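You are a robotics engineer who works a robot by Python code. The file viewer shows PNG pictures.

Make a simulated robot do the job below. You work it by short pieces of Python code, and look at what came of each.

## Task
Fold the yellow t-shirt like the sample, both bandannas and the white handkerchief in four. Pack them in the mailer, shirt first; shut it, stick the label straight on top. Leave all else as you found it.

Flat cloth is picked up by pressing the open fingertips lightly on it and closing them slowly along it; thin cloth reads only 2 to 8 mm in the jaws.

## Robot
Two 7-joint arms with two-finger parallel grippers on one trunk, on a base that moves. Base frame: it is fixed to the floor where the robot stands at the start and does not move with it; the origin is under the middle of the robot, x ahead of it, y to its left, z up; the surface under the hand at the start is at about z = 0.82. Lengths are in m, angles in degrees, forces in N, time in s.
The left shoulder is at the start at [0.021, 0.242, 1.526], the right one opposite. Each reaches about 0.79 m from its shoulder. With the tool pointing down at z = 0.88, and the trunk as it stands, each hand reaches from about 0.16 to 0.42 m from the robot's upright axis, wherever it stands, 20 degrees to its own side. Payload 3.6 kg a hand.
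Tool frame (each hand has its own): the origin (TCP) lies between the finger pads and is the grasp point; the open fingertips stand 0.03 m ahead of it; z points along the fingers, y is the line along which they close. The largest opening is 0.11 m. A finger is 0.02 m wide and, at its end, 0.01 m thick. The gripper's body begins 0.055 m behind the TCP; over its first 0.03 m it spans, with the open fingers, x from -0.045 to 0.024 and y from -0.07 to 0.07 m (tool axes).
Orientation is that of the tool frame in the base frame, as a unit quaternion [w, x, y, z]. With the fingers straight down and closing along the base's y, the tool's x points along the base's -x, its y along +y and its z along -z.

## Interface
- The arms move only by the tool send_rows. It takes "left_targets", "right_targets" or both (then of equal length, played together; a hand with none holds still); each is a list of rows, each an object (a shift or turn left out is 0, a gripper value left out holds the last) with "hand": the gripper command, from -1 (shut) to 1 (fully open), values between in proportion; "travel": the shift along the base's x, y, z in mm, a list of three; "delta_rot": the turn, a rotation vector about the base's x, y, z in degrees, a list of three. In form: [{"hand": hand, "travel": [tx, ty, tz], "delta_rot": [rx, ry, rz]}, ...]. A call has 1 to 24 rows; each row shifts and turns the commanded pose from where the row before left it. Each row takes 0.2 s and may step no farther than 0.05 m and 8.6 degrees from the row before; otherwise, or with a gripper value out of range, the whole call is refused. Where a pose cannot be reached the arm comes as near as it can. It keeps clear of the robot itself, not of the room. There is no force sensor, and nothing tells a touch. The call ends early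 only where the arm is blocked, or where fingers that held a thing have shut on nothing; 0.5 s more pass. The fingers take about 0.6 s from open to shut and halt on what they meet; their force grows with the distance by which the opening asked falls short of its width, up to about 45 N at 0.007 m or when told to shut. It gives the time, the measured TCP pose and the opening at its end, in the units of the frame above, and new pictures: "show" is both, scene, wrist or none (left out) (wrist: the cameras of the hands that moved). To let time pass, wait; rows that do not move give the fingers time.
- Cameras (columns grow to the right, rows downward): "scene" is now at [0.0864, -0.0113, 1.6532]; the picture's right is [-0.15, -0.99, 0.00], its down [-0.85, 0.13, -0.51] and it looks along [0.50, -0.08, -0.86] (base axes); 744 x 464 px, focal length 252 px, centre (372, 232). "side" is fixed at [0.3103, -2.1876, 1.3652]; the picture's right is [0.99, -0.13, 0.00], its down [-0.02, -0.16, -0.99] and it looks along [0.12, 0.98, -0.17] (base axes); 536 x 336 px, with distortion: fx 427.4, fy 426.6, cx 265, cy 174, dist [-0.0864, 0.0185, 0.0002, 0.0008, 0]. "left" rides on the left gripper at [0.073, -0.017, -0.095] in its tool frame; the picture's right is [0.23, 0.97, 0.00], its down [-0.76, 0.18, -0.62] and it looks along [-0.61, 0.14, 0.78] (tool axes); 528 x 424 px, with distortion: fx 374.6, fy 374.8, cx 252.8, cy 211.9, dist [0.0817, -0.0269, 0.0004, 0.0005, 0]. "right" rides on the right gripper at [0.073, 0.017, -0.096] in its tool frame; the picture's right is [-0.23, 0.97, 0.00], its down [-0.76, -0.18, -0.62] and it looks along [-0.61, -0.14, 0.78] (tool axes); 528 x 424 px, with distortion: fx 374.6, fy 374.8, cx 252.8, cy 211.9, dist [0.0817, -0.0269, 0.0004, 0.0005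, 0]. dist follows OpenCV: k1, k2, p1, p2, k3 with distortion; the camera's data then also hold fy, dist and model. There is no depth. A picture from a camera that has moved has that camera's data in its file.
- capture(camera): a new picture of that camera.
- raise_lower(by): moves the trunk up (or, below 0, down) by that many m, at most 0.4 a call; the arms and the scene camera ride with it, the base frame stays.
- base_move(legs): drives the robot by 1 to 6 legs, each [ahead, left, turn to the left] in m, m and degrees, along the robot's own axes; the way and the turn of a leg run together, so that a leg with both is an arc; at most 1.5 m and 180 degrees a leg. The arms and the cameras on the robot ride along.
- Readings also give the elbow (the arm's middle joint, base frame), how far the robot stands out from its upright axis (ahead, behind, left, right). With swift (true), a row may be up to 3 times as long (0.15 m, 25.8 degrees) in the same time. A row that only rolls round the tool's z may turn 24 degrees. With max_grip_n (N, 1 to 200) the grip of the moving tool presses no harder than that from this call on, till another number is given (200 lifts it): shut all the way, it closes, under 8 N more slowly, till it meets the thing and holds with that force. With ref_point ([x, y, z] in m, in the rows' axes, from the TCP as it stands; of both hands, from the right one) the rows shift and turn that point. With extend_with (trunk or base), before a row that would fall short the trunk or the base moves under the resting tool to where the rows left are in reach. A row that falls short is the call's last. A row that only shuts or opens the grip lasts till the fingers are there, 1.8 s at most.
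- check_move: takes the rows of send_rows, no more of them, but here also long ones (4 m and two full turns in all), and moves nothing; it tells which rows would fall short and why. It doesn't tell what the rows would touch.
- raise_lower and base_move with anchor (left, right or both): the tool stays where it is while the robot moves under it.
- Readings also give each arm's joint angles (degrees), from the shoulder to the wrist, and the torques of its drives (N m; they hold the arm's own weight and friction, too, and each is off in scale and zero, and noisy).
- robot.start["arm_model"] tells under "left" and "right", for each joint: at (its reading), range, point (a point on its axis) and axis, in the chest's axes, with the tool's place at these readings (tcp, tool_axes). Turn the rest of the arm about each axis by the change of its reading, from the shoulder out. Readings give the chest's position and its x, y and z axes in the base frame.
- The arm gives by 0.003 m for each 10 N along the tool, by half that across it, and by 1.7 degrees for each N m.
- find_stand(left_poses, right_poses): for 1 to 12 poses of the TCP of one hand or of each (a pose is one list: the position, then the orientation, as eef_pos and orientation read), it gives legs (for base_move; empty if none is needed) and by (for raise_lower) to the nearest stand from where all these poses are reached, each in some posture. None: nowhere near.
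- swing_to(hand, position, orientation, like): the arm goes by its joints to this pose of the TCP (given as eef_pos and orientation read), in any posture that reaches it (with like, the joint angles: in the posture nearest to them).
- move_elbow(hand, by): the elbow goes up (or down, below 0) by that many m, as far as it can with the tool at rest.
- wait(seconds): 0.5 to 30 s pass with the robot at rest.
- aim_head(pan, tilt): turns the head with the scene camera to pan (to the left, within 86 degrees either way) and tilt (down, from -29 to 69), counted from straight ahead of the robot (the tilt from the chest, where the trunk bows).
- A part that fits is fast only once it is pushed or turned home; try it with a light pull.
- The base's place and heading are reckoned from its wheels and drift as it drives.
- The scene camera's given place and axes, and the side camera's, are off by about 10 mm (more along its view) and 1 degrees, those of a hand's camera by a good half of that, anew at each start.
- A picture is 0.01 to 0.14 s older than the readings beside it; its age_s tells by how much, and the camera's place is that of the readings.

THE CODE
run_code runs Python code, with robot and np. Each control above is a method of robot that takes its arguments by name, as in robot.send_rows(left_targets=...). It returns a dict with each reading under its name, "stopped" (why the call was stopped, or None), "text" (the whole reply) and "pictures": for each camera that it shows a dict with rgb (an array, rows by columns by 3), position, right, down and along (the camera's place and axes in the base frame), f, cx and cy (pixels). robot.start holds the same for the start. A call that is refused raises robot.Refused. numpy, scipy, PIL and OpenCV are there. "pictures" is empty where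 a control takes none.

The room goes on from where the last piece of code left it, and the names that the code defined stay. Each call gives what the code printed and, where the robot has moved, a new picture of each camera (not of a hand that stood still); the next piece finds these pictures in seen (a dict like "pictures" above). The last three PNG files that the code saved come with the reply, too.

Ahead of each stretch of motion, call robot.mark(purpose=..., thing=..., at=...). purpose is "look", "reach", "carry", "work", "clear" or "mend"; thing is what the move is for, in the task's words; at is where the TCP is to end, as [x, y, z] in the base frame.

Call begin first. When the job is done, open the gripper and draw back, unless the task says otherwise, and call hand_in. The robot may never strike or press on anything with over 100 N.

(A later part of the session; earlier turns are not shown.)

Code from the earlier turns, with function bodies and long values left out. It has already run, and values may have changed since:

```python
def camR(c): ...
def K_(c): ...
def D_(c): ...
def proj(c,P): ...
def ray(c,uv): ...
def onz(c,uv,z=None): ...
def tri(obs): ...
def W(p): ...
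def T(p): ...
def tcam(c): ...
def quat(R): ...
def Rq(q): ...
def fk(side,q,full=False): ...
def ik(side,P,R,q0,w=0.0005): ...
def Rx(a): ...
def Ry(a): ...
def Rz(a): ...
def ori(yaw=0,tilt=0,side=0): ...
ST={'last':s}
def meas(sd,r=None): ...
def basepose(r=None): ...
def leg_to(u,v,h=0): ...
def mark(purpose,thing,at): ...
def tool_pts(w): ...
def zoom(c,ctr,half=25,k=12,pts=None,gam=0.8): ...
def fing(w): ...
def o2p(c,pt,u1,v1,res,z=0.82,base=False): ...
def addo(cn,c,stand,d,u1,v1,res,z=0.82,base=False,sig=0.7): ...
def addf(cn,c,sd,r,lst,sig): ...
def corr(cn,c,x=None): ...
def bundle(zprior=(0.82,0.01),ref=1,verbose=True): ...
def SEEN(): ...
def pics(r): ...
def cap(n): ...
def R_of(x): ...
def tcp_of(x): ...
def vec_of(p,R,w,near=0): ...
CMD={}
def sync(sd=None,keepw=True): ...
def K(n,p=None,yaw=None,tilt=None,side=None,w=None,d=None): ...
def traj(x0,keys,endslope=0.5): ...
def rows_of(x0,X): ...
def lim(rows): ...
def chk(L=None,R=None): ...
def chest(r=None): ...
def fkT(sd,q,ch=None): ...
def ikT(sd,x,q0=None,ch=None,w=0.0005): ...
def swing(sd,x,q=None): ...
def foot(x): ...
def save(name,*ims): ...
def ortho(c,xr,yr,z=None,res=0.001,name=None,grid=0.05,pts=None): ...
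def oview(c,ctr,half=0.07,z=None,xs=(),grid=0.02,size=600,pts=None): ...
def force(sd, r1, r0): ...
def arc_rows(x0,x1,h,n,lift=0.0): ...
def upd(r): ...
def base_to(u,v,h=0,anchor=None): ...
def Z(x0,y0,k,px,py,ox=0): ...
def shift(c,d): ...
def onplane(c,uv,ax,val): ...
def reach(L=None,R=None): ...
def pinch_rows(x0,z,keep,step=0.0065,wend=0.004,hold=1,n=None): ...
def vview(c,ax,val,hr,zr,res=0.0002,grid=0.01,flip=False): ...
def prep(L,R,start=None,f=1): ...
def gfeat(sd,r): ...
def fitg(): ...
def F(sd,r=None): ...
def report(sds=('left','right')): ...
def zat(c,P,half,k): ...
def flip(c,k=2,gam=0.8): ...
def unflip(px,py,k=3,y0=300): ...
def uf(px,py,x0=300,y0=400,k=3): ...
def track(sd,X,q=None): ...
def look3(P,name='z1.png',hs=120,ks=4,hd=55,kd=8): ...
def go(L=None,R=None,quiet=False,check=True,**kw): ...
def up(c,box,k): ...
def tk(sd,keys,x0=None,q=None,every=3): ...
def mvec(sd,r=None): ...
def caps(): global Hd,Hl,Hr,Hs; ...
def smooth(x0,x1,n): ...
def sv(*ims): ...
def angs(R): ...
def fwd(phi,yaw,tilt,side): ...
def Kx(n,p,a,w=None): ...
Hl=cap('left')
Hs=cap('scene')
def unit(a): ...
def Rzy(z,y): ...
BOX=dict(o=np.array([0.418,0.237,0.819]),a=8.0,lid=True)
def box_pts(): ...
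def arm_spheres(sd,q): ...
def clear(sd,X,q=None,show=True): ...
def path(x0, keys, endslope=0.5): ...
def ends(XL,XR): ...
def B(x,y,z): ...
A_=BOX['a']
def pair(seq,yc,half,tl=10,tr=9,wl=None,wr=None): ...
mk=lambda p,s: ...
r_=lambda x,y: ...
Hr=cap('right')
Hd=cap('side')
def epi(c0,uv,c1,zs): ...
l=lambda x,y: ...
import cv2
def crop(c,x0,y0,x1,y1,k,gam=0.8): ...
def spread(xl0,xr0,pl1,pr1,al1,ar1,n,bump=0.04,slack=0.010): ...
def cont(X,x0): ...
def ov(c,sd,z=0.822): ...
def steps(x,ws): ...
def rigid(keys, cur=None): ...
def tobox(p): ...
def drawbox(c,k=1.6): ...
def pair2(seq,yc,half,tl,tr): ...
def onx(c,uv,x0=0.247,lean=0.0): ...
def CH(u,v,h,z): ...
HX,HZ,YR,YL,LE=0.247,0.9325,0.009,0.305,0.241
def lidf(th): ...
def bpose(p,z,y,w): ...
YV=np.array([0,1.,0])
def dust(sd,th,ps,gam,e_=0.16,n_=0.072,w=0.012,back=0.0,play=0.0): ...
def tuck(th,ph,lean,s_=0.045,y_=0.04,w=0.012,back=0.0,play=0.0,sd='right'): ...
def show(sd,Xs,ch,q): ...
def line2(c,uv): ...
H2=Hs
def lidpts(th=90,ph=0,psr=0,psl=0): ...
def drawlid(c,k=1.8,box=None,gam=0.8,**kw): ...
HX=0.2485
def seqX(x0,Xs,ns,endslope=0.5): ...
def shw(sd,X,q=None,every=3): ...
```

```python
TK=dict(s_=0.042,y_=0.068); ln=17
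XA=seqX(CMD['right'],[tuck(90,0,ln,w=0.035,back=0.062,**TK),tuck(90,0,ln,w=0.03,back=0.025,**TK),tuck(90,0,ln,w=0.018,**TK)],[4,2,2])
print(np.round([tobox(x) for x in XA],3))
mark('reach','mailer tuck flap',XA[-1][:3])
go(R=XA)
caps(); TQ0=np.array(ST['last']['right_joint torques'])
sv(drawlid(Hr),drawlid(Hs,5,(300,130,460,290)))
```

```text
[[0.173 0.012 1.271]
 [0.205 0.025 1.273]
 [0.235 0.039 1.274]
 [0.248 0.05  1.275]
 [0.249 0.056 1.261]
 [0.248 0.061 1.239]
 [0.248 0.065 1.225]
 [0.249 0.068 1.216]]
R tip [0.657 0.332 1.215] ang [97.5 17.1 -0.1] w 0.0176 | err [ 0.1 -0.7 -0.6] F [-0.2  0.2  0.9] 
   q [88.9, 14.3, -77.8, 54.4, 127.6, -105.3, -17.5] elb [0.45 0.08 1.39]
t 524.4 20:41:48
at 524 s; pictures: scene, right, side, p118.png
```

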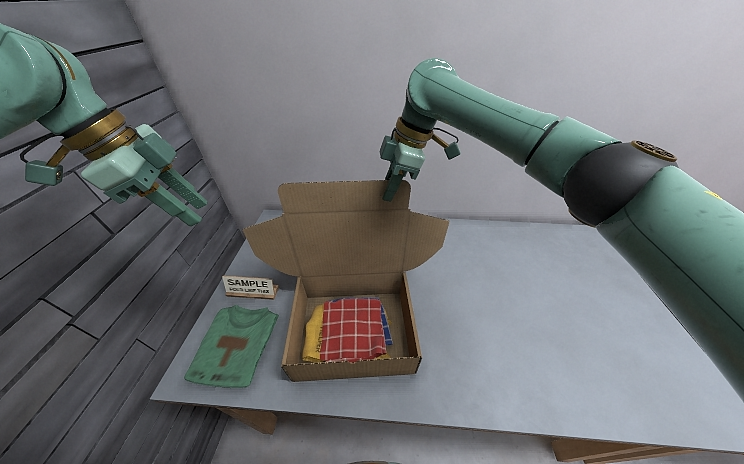

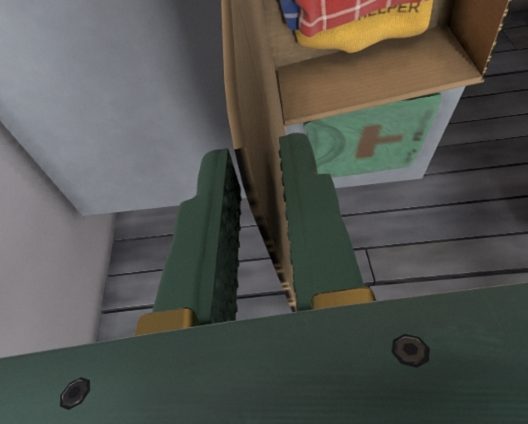

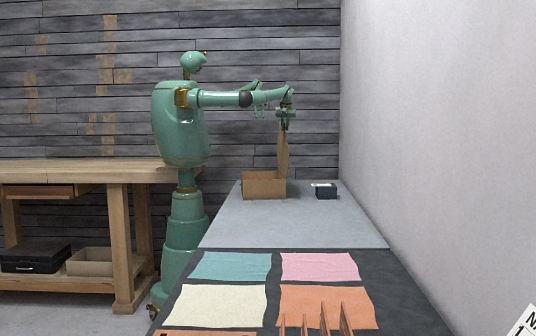

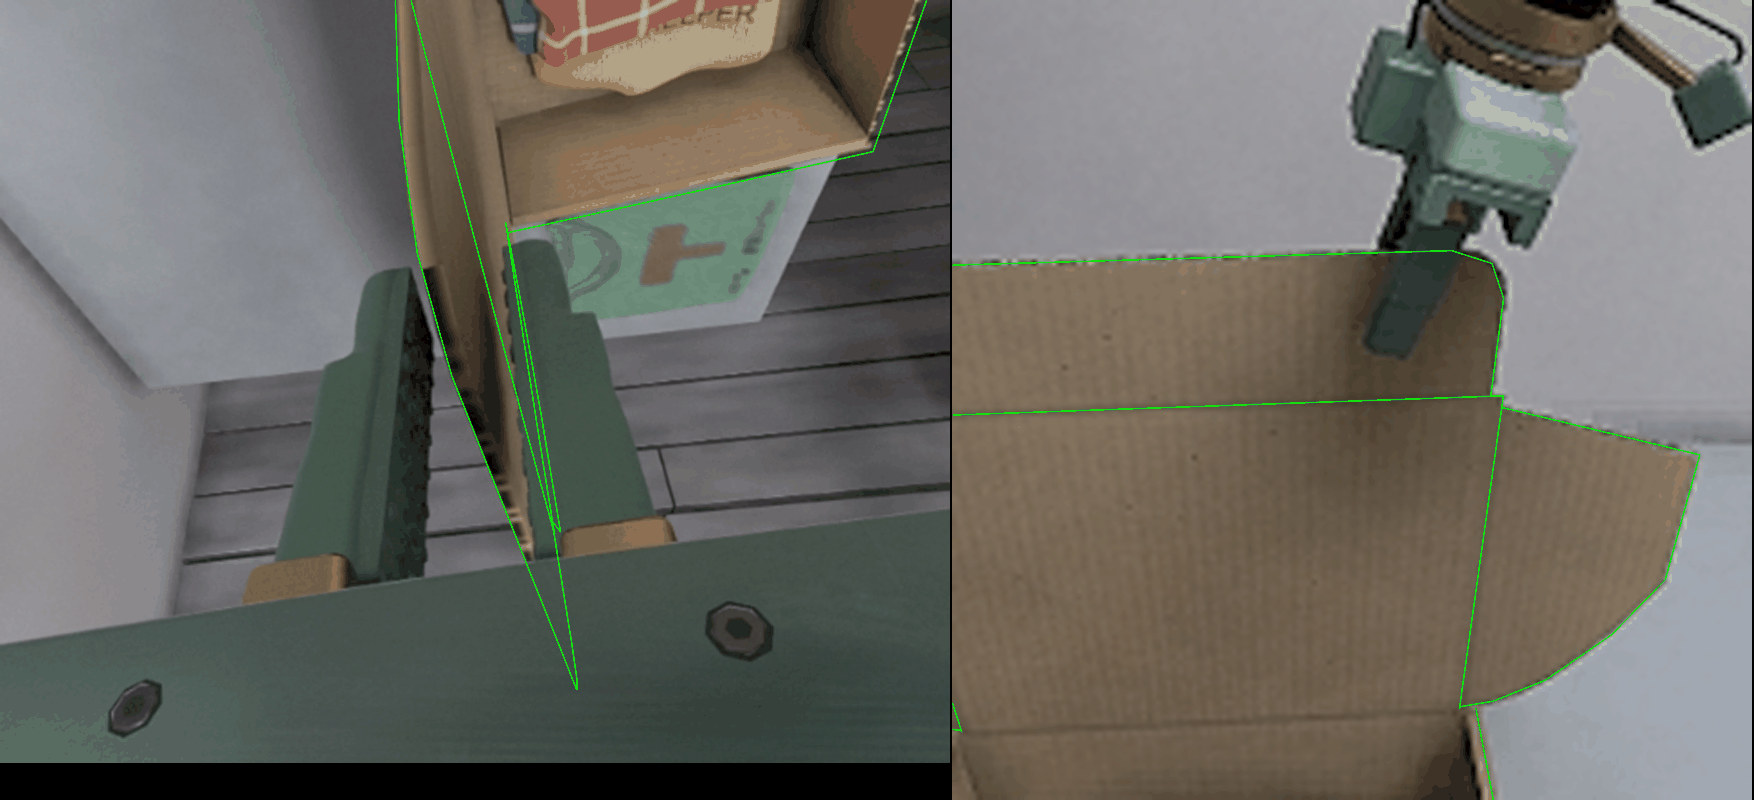

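```python
HX=0.248
mark('work','mailer tuck flap',tuck(90,110,ln,play=6,**TK)[:3])
XB=cont(np.array([tuck(90,0,ln,w=0.009,**TK)]+[tuck(90,ph,ln,w=0.009,play=min(6,ph/3),**TK) for ph in np.linspace(0,52,9)[1:]]),CMD['right'])
go(R=XB)
caps(); print(np.array(ST['last']['right_joint torques']))
sv(drawlid(Hr,ph=52),drawlid(Hs,4,(230,130,460,390),ph=52)); sv(drawlid(Hd,8,(225,100,320,205),ph=52))
```

```text
stretched 9 -> 10
R tip [0.621 0.328 1.203] ang [112.2   9.1 -59.2] w 0.0101 | err [-2.9 -0.9  3.4] F [-0.7 -0.3  5.4] 
   q [70.9, 37.8, -82.3, 117.4, 40.5, -75.3, 11.1] elb [ 0.4  -0.04  1.31]
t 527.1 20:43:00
[11.88  1.53  5.35  1.08 -0.1   0.06 -0.09]
at 527 s; pictures: scene, right, side, p119.png, p120.png
```

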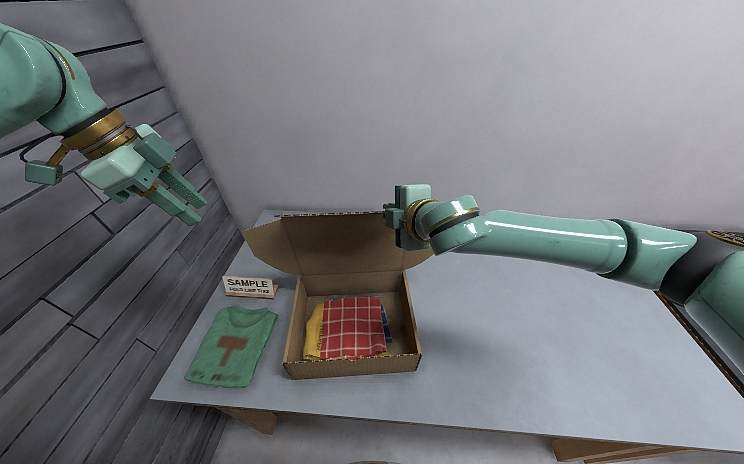

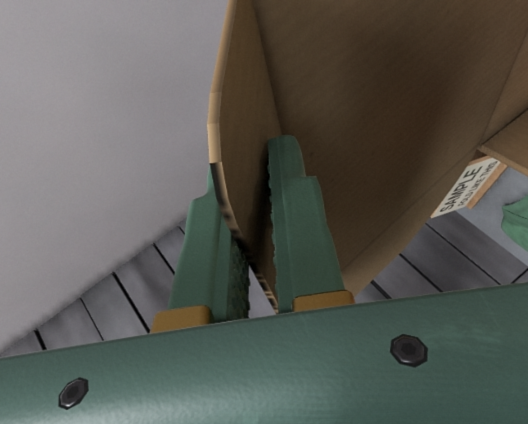

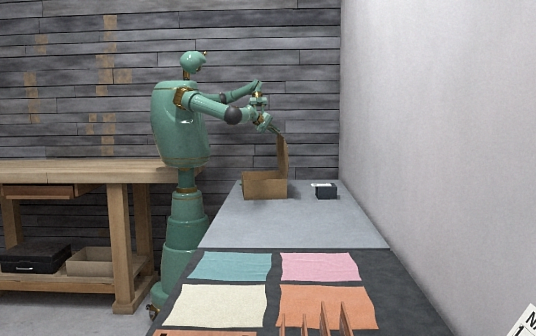

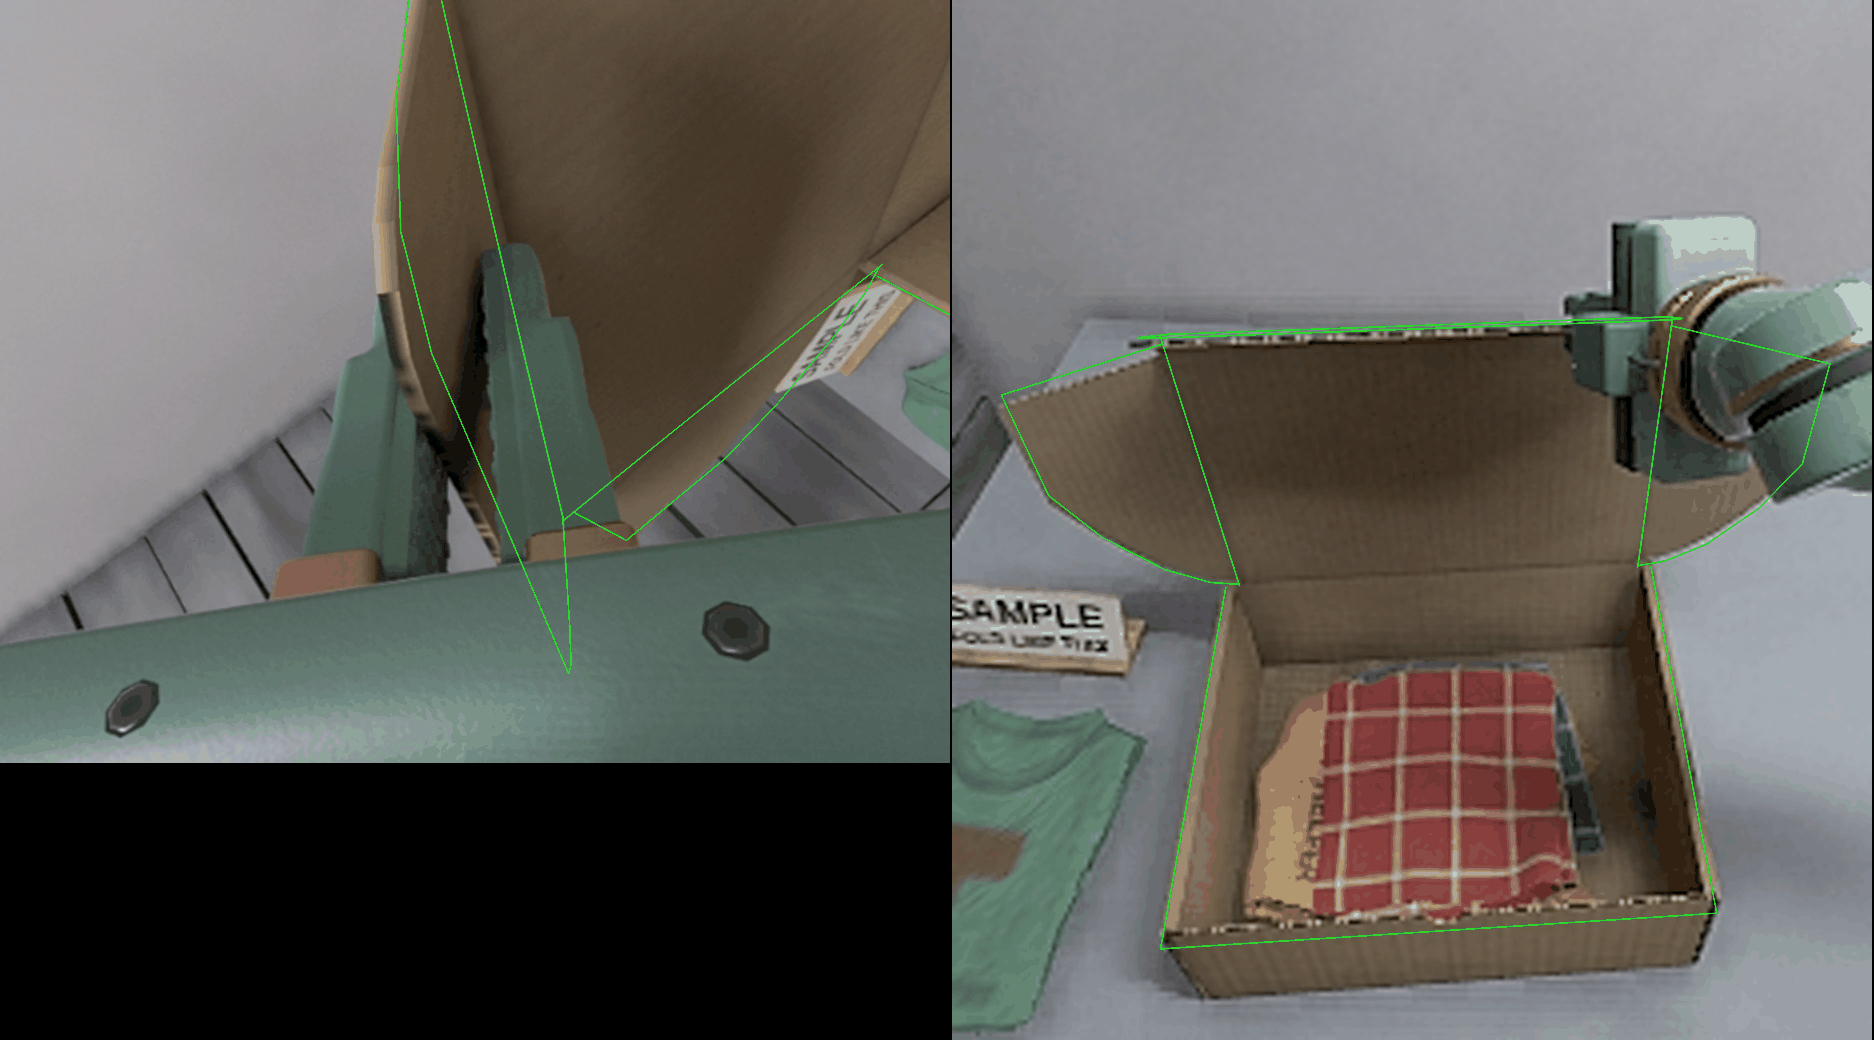

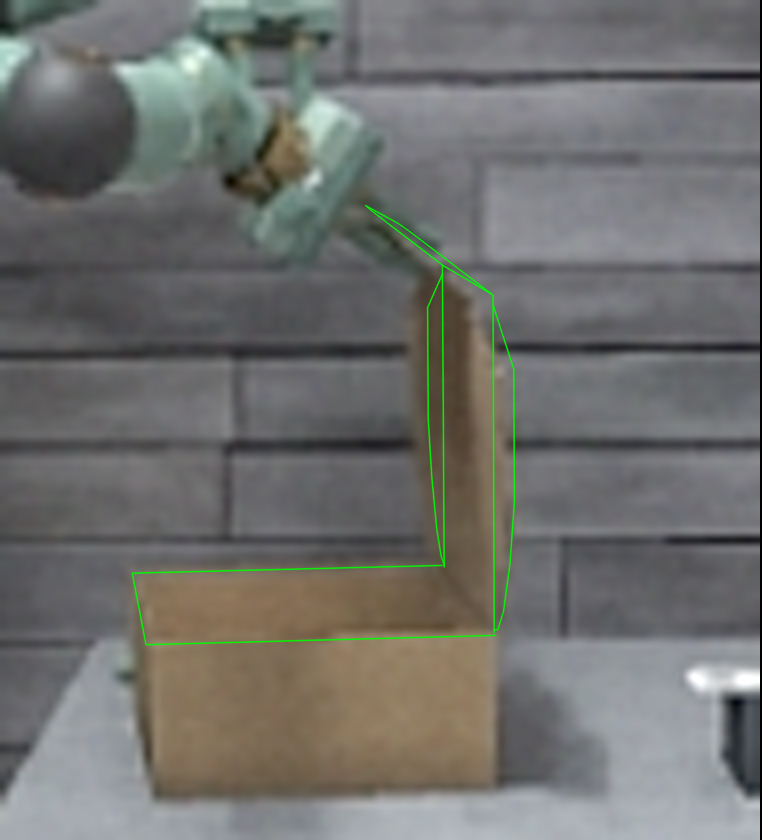

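```python
from scipy.optimize import least_squares
def mpt(name,th,ph,psr=0,psl=0):
    L=lidpts(th,ph,psr,psl)
    return {'hR':L[0][0],'fR':L[0][1],'fL':L[0][2],'hL':L[0][3],'dR':L[2][5],'dL':L[3][5],'dRlow':L[2][4],'dLlow':L[3][4],'tR1':L[1][1],'tR':L[1][3],'tL':L[1][4],'tL1':L[1][6],'FR':L[4][1],'FL':L[4][2],'BR':L[4][0],'BL':L[4][3],'FRb':B(0,-0.001,0.82),'FLb':B(0,0.315,0.82),'BRb':B(0.25,-0.001,0.82)}[name]
def fitbox(obs,st,free=('th','ph'),apply=False):
    o0=BOX['o'].copy(); a0=BOX['a']
    def res(p):
        BOX['o']=o0+[p[0],p[1],0]; BOX['a']=a0+p[2]; s=dict(st); s.update(zip(free,p[3:]))
        return np.concatenate([(proj(c,mpt(n,**s))[0]-np.array(uv))*w for c,n,uv,w in obs]+[np.array([p[0]*30,p[1]*30,p[2]*0.05])])
    r=least_squares(res,[0,0,0]+[st[k] for k in free],x_scale=[0.003,0.003,1]+[2]*len(free)); e=res(r.x)
    print('box',np.round(BOX['o'][:2],4),round(BOX['a'],2),dict(zip(free,np.round(r.x[3:],1))),'res',np.round(e[:-3],1))
    if not apply: BOX['o']=o0; BOX['a']=a0
    return r.x
px=lambda x0,y0,k,X,Y,ox=0:(x0+(X-ox+.5)/k-.5,y0+(Y+.5)/k-.5)
obs=[(Hs,'FL',px(230,130,4,1163,935,952),1),(Hs,'FR',px(230,130,4,1718,898,952),1),(Hs,'hL',px(230,130,4,1240,583,952),1),(Hs,'hR',px(230,130,4,1640,563,952),1),(Hs,'dL',px(230,130,4,997,405,952),1),(Hs,'fL',px(230,130,4,1160,345,952),0.5),
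(Hr,'hL',px(0,0,1.8,872,262),0.5),(Hr,'tR1',px(0,0,1.8,392,228),0.3),(Hd,'dR',px(225,100,8,503,370),1),(Hd,'BRb',px(225,100,8,497,788),1)]
p=fitbox(obs,dict(th=88,ph=48))
```

```text
box [0.421 0.239] 6.57 {'th': np.float64(82.7), 'ph': np.float64(25.9)} res [-2.4  0.2 -2.8  2.4 -0.6 -1.3 -1.5  0.1 -2.   2.8 -1.6  2.4 -0.7 -0.6  0.5 -4.5 -3.2  0.1  0.6  0. ]
at 527 s; pictures: none, as the robot has not moved
```

```python
a=crop(H2,235,170,455,390,5,0.7); b=crop(Hs,235,170,455,390,5,0.7)
g=lambda im: cv2.cvtColor(im,cv2.COLOR_RGB2GRAY)
sv(np.dstack([g(a),g(b),g(b)]),crop(Hd,235,110,305,205,11,0.7))
print(H2['position'],Hs['position'])
```

```text
[0.198 0.335 1.546] [0.196 0.334 1.545]
at 527 s; pictures: p121.png
```

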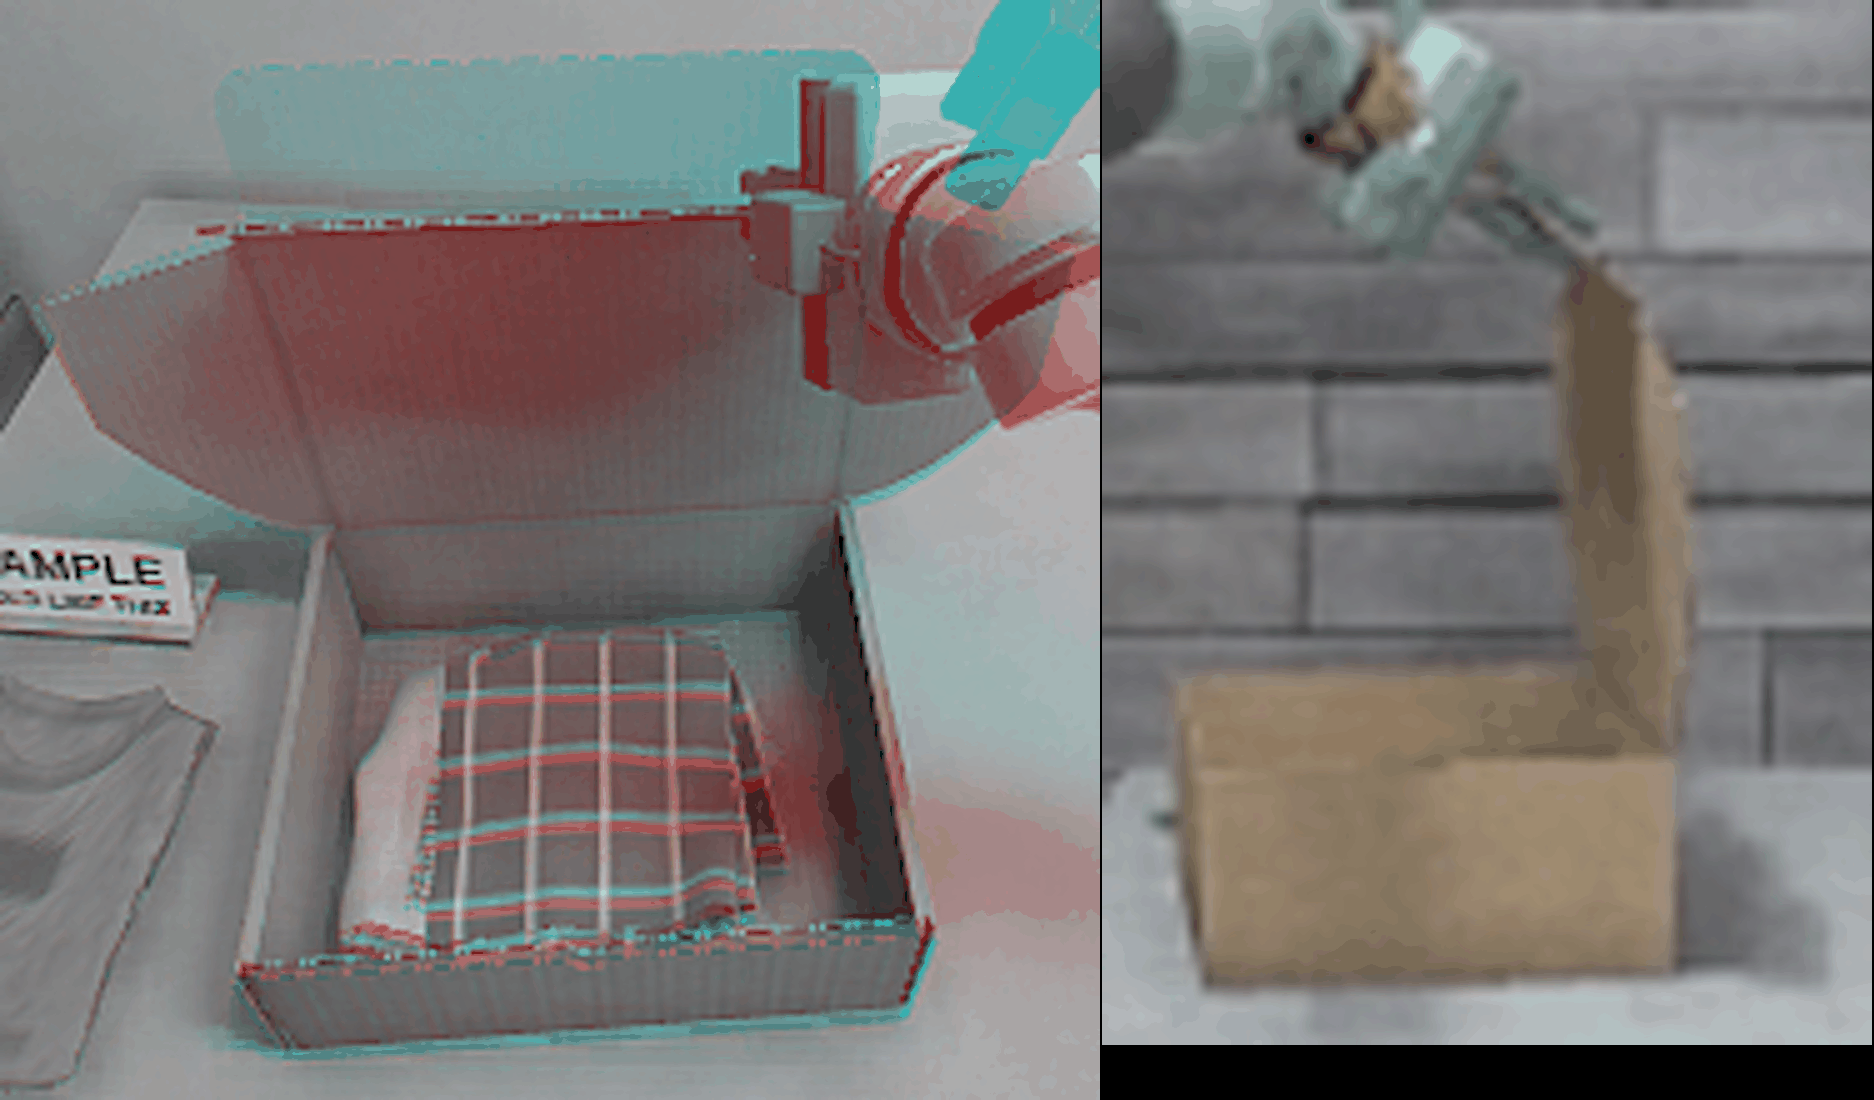

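```python
BOX['o']=BOX['o']+Rz(A_)@np.array([0.005,0,0])
def tk2(ph,**kw):
    x=tuck(88,ph,ln,**{**dict(s_=0.041,y_=0.068,w=0.009,play=7),**kw}); x[2]+=0.002; return x
print(tobox(CMD['right']),tobox(mvec('right')),tobox(tk2(50)))
XB=cont(np.array([tk2(ph) for ph in np.linspace(50,108,9)[1:]]),CMD['right'])
go(R=XB)
caps(); print(np.array(ST['last']['right_joint torques']))
sv(drawlid(Hr,th=88,ph=108),drawlid(Hs,4,(230,130,460,390),th=88,ph=108)); sv(drawlid(Hd,10,(215,100,320,205),th=88,ph=108),drawlid(Hl,1.6,th=88,ph=108))
```

```text
[0.21  0.068 1.199] [0.207 0.067 1.203] [0.207 0.068 1.201]
R tip [0.612 0.327 1.163] ang [-67.2 187.4  63.7] w 0.0094 | err [-2.5 -0.3  1.7] F [0.3 0.3 3.5] 
   q [46.2, 28.8, -91.4, 88.2, -61.4, -79.8, 55.4] elb [ 0.35 -0.01  1.19]
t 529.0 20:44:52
[11.29  0.8   4.81  2.52 -0.17 -0.45  0.  ]
at 529 s; pictures: scene, right, side, p122.png, p123.png
```

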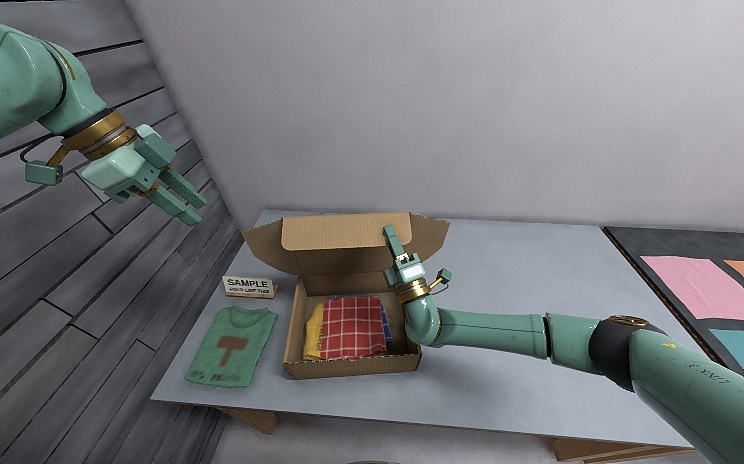

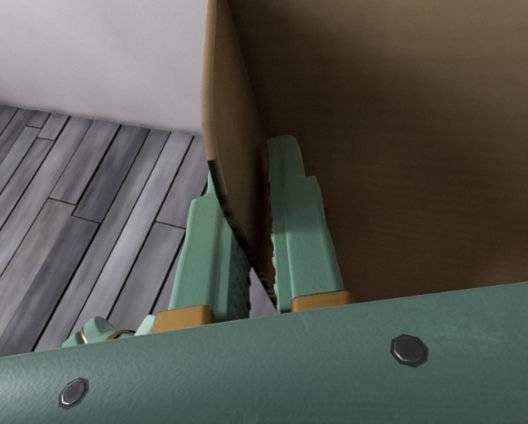

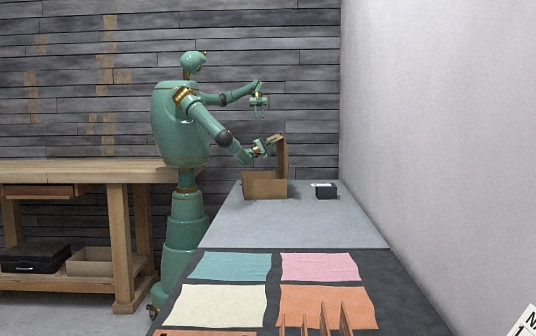

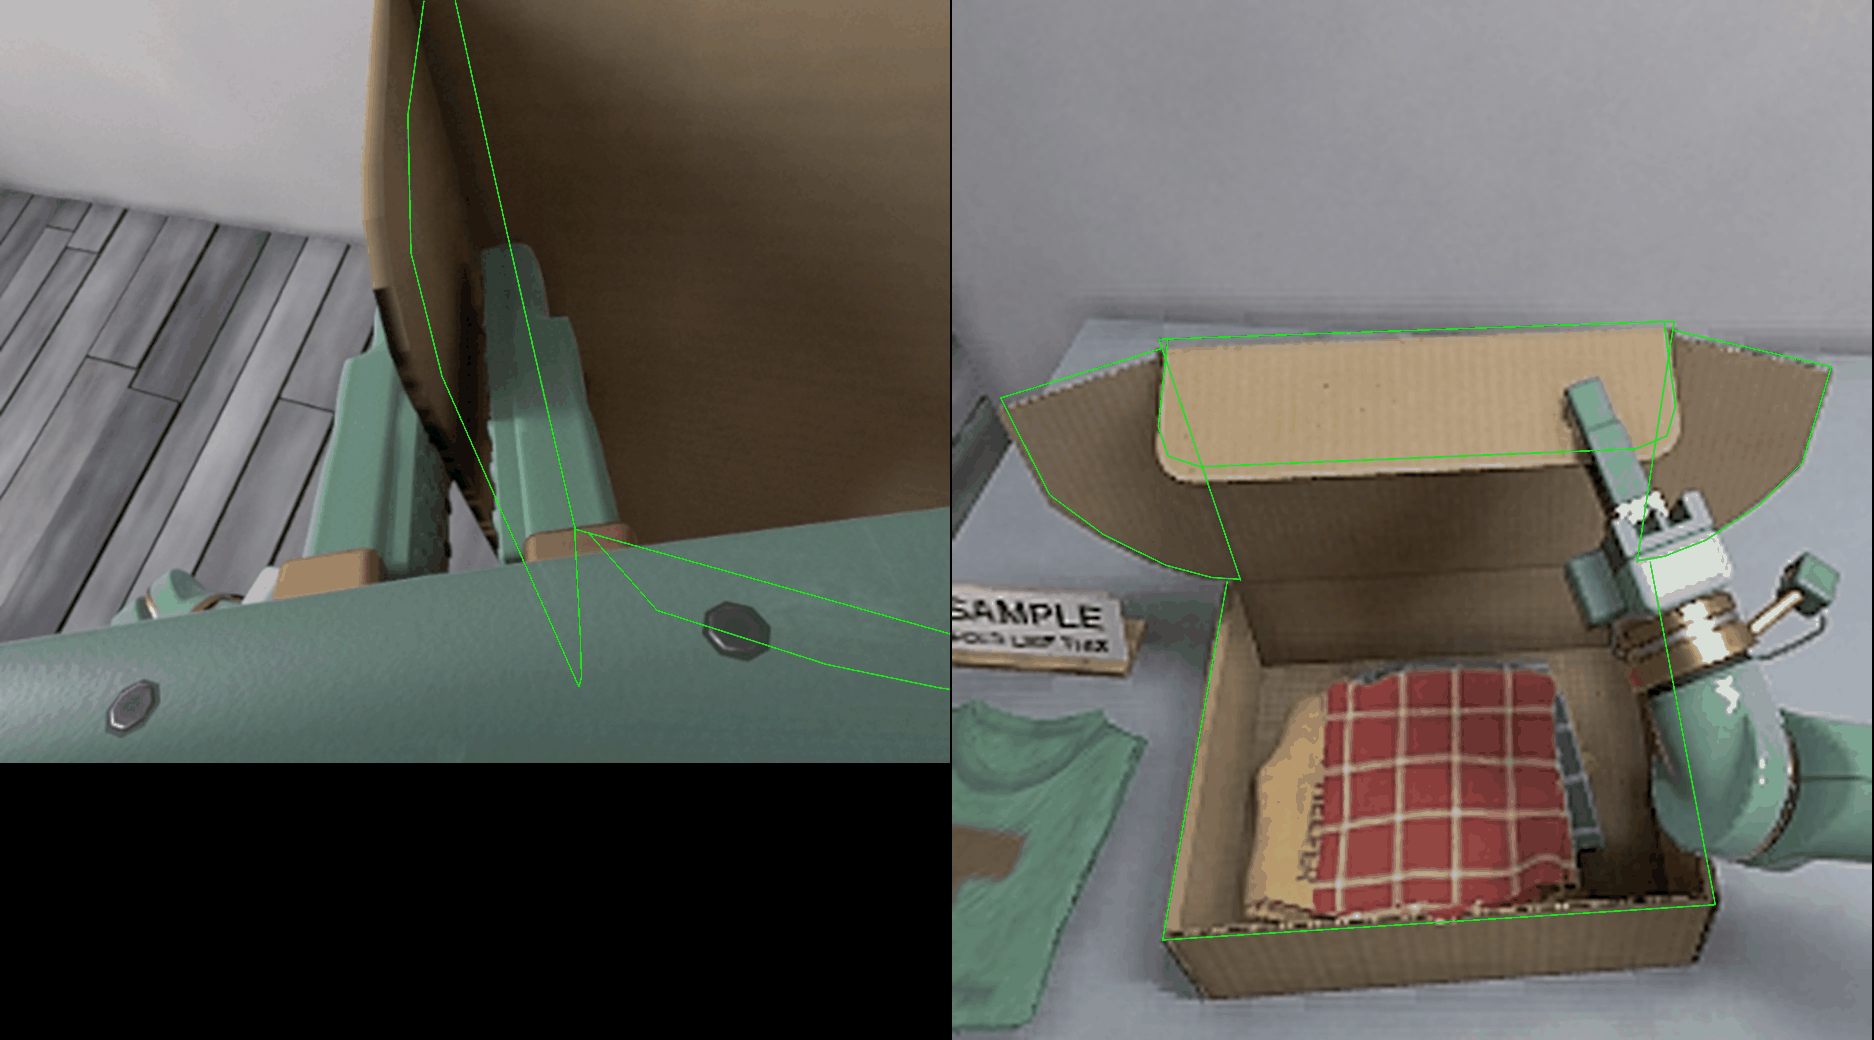

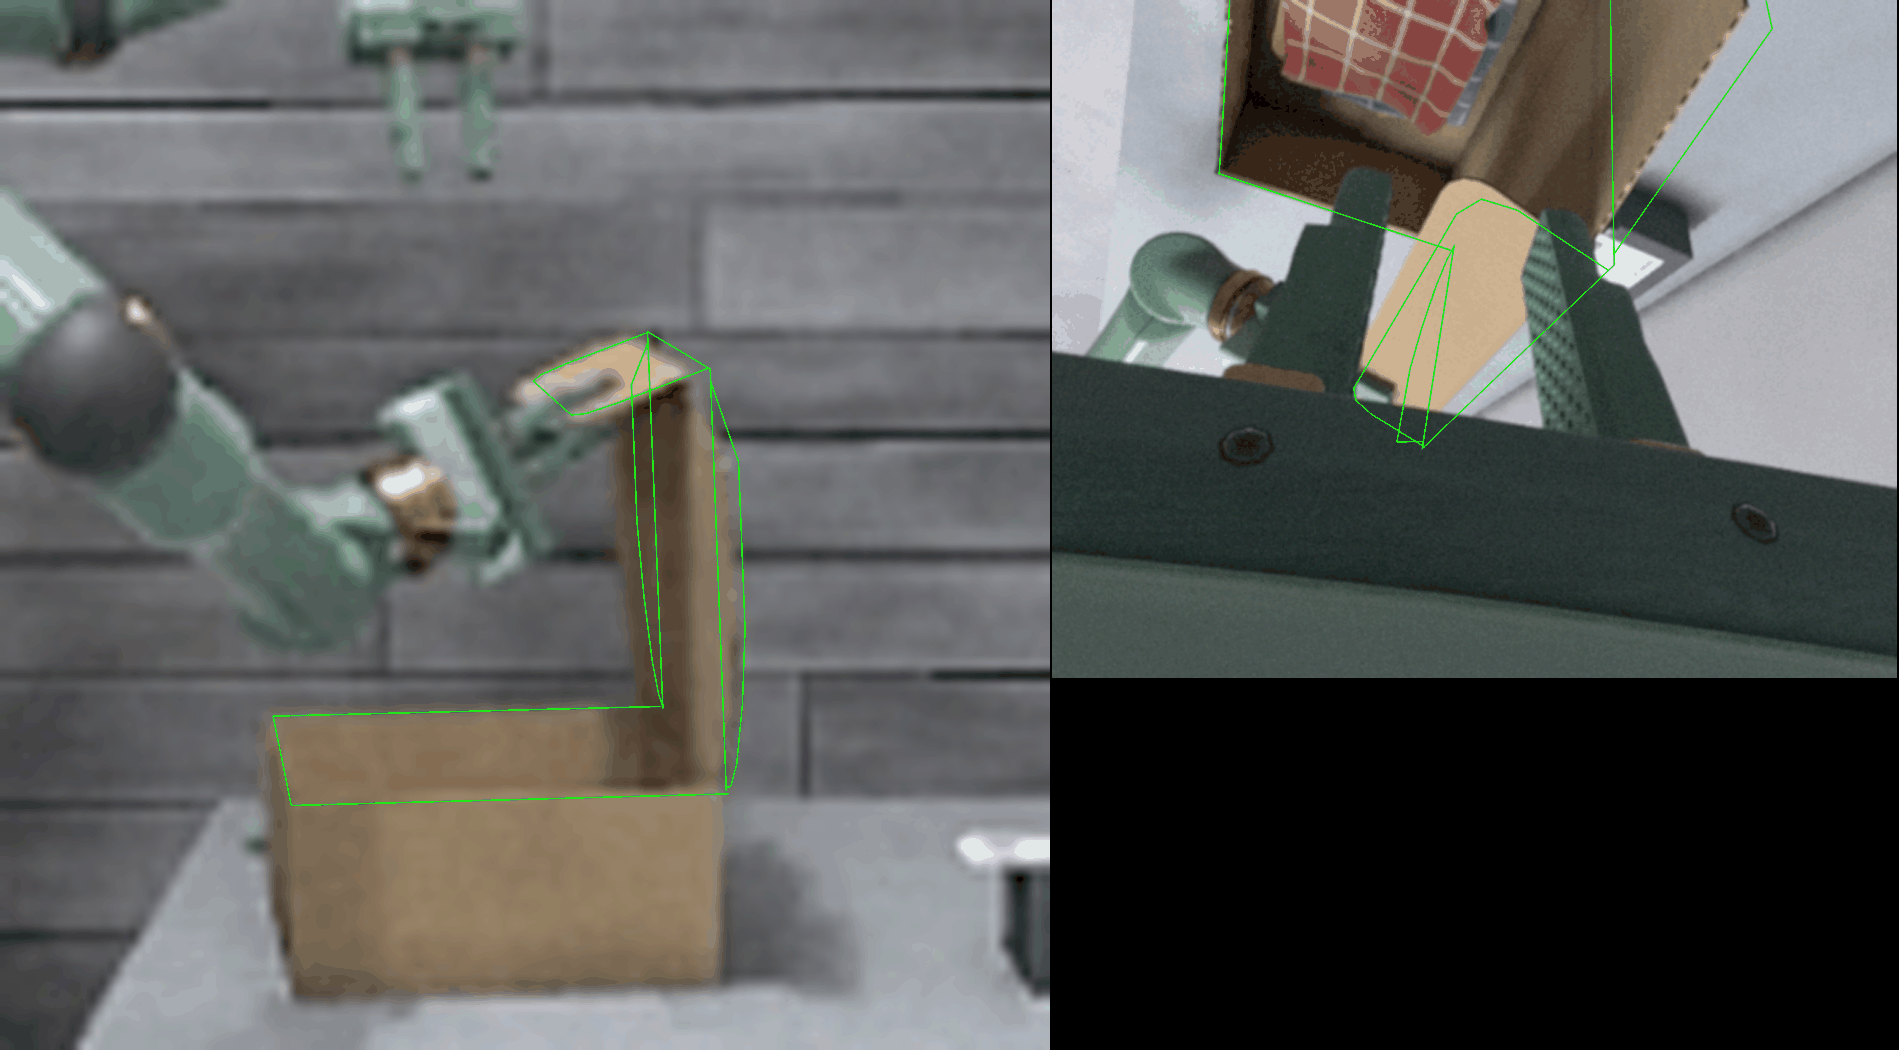

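```python
go(R=[K(2,w=0.06)])
caps()
sv(drawlid(Hr,th=87,ph=90),drawlid(Hs,4,(230,130,460,390),th=87,ph=90)); sv(drawlid(Hd,10,(215,100,320,205),th=87,ph=90))
```

```text
R tip [0.614 0.327 1.162] ang [-67.5 187.8  64. ] w 0.0601 | err [-1.  -0.6  0.4] F [-1.3  0.2  3. ] 
   q [46.3, 28.7, -91.4, 88.0, -61.1, -79.8, 55.0] elb [ 0.35 -0.01  1.19]
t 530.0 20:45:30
at 530 s; pictures: scene, right, side, p124.png, p125.png
```

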